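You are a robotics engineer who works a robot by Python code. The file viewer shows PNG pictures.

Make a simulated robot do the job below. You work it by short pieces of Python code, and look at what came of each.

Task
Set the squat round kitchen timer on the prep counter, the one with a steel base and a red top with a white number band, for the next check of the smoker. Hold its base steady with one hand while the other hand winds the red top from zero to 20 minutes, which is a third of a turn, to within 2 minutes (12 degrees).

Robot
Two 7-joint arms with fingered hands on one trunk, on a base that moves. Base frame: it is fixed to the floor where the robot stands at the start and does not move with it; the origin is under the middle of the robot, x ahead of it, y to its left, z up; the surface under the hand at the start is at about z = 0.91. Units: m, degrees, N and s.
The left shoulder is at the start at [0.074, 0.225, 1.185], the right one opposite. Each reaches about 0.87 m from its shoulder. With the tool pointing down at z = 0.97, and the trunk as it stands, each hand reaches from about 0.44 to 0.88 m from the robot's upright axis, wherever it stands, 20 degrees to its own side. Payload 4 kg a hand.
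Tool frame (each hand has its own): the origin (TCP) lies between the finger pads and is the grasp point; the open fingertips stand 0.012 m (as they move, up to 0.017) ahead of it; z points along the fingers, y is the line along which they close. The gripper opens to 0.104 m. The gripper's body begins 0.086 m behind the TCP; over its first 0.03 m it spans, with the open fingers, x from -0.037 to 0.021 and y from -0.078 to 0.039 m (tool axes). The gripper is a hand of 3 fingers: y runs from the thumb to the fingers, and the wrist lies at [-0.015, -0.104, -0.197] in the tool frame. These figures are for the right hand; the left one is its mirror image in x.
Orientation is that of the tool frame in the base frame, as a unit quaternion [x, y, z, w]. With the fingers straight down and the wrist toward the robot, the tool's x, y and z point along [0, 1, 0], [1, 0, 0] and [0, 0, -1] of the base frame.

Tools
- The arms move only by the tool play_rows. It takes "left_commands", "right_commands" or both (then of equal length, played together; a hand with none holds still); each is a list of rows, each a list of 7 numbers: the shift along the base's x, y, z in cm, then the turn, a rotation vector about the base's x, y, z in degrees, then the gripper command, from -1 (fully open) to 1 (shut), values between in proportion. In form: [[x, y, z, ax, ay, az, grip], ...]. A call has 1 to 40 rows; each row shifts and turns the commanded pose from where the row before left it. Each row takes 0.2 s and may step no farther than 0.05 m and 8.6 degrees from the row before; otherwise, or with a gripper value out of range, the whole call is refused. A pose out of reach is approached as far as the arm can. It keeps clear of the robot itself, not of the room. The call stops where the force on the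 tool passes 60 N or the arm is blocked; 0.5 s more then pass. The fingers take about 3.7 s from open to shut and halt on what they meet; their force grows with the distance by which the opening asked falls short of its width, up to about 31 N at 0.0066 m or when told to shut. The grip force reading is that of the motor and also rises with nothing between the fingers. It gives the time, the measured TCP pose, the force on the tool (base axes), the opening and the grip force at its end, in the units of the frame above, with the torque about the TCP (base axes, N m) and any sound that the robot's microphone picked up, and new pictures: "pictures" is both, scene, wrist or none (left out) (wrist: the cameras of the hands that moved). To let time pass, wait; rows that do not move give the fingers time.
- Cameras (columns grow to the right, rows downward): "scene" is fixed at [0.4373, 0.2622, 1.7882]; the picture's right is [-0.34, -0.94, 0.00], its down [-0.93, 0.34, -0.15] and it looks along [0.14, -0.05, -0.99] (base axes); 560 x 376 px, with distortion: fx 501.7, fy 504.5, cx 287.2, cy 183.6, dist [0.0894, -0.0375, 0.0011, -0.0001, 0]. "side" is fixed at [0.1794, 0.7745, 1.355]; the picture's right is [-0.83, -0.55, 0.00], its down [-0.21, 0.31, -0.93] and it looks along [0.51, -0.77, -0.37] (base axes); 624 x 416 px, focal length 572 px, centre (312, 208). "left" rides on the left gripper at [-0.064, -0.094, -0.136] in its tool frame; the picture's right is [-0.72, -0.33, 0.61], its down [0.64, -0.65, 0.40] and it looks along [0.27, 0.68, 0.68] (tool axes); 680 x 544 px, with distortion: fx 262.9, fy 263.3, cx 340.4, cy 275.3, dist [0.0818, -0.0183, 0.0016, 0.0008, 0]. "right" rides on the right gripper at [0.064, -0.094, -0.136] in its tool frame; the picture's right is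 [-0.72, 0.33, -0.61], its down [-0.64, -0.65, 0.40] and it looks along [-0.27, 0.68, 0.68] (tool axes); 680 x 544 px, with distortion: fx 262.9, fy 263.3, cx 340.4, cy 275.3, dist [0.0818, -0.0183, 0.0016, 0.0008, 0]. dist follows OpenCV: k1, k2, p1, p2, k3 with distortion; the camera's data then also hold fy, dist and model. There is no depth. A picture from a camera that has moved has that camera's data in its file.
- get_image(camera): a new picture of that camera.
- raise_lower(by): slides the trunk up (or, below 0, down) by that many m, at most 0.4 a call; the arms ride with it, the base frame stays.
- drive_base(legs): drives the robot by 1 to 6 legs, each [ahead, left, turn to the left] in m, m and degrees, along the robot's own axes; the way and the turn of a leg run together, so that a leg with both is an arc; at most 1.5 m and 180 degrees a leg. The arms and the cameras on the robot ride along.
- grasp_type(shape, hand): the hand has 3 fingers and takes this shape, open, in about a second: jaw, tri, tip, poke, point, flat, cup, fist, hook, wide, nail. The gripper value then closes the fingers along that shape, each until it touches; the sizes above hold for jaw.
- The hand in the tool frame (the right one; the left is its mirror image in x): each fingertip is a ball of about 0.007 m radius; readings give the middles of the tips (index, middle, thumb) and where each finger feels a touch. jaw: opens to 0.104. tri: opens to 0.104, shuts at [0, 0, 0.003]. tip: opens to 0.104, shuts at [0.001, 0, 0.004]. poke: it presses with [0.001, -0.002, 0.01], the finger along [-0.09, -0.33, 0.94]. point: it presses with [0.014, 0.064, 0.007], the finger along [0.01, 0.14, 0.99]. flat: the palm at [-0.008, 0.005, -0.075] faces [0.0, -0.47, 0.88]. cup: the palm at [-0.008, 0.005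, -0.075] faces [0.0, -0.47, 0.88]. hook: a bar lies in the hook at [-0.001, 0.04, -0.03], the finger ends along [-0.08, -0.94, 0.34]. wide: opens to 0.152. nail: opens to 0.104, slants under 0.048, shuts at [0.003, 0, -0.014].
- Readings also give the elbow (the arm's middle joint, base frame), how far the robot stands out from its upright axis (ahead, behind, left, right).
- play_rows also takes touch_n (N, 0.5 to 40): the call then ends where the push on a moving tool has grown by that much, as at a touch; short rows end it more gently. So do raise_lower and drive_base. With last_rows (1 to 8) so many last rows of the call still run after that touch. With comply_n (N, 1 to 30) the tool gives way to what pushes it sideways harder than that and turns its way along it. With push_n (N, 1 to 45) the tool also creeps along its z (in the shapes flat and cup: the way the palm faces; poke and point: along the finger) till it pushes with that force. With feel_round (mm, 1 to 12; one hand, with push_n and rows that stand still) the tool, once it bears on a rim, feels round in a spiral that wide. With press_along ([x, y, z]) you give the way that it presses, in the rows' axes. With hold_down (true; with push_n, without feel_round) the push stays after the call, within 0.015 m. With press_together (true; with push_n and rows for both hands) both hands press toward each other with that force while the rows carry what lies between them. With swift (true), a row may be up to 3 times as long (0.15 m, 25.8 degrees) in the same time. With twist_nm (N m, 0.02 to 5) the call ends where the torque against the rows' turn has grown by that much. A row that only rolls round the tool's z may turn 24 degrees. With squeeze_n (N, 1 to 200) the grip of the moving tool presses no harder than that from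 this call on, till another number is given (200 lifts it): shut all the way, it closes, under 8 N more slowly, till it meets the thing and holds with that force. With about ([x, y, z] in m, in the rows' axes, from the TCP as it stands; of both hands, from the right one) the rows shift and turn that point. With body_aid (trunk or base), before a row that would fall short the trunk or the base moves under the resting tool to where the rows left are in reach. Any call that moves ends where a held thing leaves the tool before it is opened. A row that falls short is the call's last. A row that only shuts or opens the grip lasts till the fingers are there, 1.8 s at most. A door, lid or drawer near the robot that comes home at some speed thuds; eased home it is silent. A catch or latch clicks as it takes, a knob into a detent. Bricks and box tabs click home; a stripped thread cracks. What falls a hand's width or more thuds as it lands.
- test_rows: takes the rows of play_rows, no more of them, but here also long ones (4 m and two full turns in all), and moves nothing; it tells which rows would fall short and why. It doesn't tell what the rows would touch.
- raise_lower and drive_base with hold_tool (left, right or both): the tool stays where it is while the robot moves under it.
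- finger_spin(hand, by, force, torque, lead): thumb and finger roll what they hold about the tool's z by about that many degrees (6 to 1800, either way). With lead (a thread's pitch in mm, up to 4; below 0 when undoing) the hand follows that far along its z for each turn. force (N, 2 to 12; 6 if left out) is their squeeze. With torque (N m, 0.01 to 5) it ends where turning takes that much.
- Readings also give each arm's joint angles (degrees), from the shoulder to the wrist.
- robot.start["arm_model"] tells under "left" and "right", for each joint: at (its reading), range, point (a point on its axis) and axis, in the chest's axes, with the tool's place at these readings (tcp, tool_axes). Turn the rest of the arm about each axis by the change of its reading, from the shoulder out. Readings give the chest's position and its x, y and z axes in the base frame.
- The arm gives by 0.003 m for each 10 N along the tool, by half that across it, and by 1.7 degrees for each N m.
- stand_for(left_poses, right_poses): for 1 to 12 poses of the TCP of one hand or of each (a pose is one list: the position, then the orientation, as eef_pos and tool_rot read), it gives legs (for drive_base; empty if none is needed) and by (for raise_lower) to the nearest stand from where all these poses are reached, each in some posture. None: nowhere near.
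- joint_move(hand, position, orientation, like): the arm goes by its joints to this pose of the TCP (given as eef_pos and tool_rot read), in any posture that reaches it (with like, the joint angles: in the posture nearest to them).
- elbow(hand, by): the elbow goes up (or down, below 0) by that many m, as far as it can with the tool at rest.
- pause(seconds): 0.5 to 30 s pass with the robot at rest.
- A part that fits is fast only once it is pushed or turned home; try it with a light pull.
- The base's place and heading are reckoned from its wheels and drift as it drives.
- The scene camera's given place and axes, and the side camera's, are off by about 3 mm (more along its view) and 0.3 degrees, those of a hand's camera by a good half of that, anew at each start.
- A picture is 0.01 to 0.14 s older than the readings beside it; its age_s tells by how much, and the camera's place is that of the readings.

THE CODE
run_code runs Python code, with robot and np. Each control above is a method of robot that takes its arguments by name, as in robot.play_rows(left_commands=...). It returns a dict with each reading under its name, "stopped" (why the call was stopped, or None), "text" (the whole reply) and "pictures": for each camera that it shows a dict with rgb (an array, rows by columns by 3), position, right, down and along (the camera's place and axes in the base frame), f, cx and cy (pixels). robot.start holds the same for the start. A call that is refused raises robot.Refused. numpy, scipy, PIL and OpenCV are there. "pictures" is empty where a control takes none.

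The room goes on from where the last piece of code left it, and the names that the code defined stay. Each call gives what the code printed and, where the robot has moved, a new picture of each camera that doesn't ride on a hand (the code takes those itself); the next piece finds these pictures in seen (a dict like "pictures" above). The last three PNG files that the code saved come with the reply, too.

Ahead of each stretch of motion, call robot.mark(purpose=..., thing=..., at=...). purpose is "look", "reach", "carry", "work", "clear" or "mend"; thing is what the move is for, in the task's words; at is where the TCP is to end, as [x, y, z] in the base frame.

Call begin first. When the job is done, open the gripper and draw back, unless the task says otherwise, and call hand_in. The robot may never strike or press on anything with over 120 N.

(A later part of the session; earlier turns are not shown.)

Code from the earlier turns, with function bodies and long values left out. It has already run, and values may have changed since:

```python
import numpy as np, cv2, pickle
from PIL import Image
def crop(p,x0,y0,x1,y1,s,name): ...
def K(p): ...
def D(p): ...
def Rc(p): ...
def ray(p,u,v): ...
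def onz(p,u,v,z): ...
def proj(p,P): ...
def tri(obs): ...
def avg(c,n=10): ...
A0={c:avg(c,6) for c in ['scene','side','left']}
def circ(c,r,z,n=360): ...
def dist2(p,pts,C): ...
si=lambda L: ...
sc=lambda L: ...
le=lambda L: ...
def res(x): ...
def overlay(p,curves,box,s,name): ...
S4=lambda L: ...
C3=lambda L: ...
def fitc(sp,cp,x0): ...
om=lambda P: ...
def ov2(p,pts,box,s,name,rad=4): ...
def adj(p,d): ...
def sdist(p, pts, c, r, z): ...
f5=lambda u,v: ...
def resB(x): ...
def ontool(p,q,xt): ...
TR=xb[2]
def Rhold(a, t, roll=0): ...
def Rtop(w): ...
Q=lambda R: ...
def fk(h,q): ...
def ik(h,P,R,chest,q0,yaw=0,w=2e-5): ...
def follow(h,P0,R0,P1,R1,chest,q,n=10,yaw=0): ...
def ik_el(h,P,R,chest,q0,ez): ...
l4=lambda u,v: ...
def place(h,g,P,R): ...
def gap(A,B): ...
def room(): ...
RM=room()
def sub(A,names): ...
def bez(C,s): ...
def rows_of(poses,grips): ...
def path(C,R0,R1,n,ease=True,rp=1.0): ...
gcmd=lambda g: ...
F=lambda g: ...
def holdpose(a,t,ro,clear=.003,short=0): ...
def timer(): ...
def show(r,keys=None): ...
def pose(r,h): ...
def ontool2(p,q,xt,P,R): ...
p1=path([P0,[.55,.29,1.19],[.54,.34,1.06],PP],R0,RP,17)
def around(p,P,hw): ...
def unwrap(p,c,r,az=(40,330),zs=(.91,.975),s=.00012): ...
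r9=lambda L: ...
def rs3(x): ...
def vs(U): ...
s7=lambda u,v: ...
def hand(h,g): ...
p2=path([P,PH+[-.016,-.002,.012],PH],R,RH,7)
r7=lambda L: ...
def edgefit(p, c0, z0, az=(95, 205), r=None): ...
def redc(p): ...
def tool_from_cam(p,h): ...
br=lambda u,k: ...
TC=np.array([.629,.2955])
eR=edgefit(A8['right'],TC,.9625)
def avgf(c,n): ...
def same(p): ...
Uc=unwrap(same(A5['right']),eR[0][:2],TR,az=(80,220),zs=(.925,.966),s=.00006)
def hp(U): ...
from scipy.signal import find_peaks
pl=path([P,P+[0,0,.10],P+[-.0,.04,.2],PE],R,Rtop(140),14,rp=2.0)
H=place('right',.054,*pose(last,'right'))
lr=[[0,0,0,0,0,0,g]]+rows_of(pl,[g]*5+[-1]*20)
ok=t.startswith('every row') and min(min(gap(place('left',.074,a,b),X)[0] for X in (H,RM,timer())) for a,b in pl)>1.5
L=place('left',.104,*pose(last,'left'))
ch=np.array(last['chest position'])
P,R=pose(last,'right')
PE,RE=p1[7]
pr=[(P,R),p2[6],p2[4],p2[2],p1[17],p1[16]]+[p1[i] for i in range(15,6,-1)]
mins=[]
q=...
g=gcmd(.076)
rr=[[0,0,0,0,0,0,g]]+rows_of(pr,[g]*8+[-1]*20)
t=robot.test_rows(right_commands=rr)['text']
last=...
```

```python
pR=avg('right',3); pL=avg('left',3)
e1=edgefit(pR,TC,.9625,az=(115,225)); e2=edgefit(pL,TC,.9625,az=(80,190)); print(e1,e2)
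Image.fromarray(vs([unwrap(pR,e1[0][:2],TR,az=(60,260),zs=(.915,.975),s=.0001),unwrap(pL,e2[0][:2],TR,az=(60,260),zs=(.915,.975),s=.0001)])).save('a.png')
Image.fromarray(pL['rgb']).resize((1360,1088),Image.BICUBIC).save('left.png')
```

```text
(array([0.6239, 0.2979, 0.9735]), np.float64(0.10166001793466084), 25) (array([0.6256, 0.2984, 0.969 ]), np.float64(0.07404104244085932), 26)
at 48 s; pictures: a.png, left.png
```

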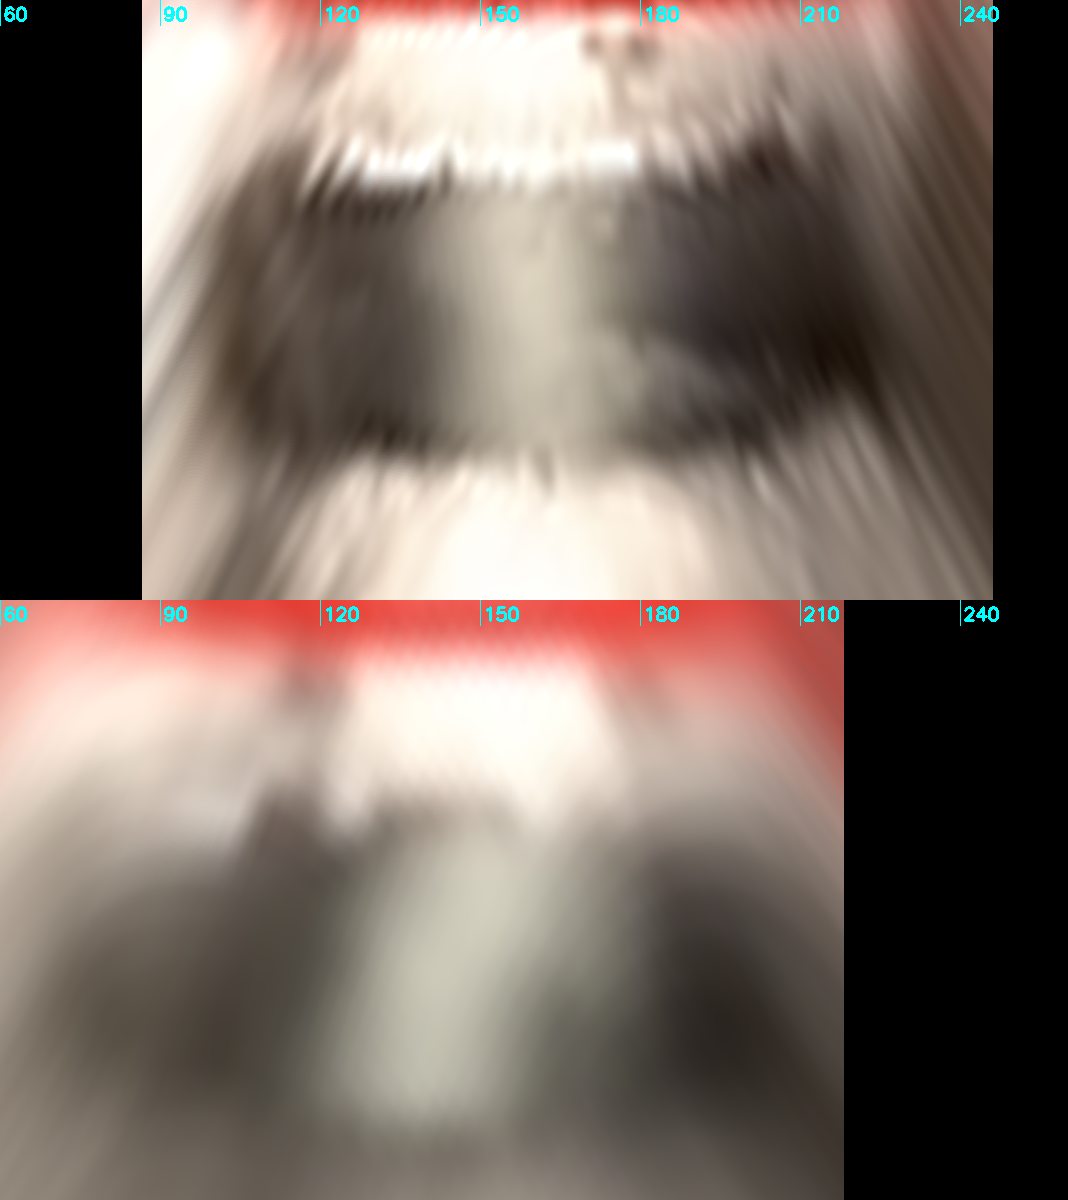

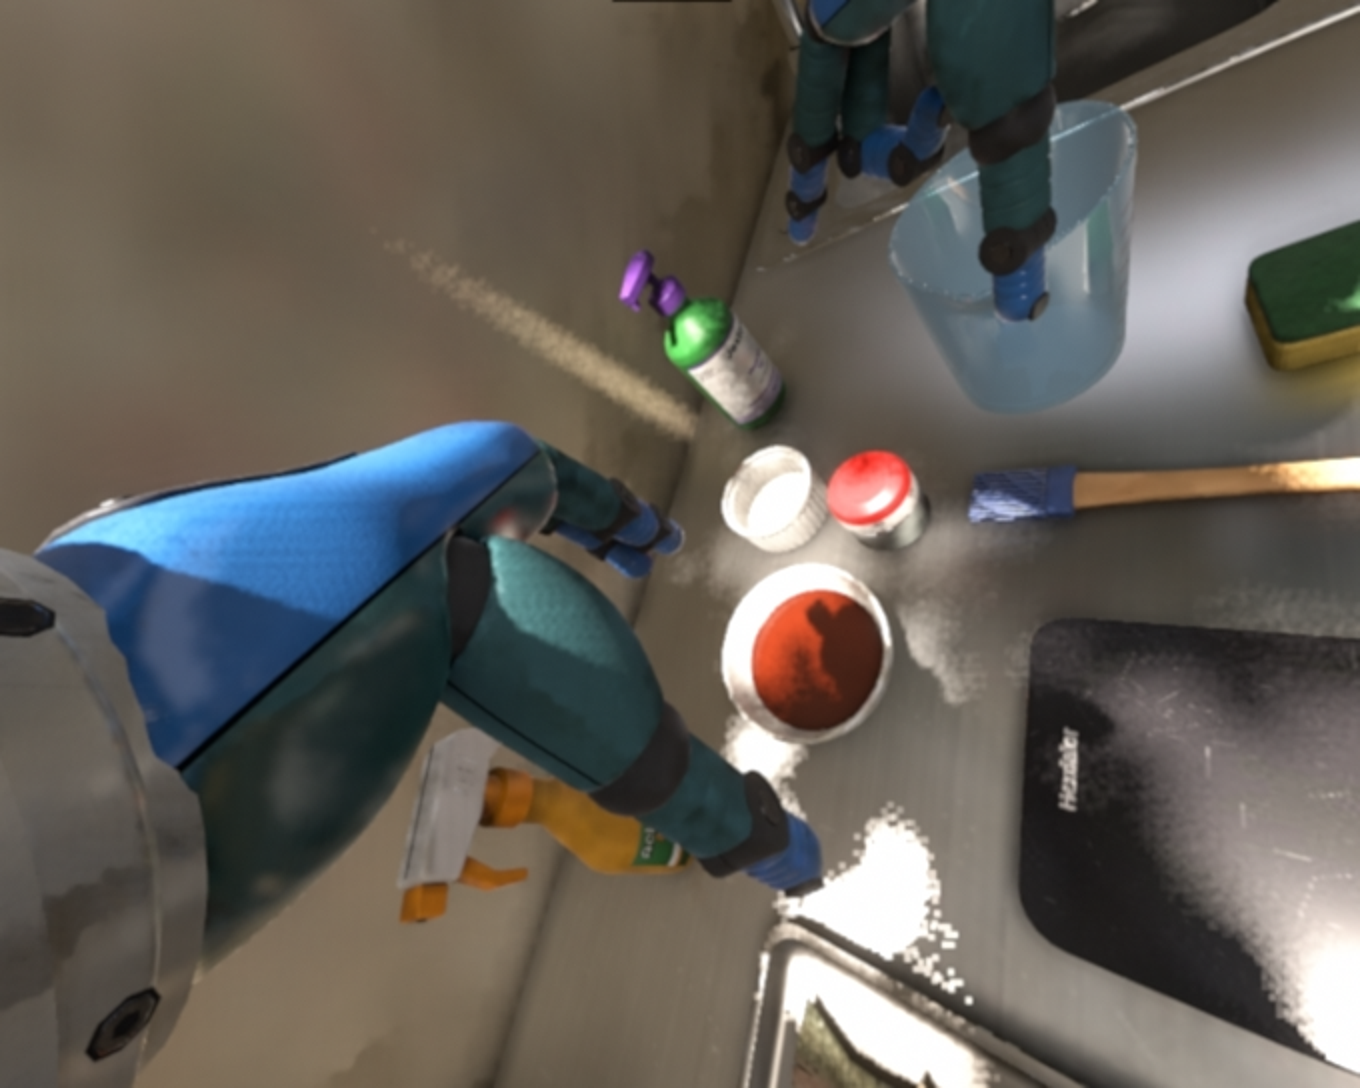

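Request:
hand_in()

```text
Handed in.
```

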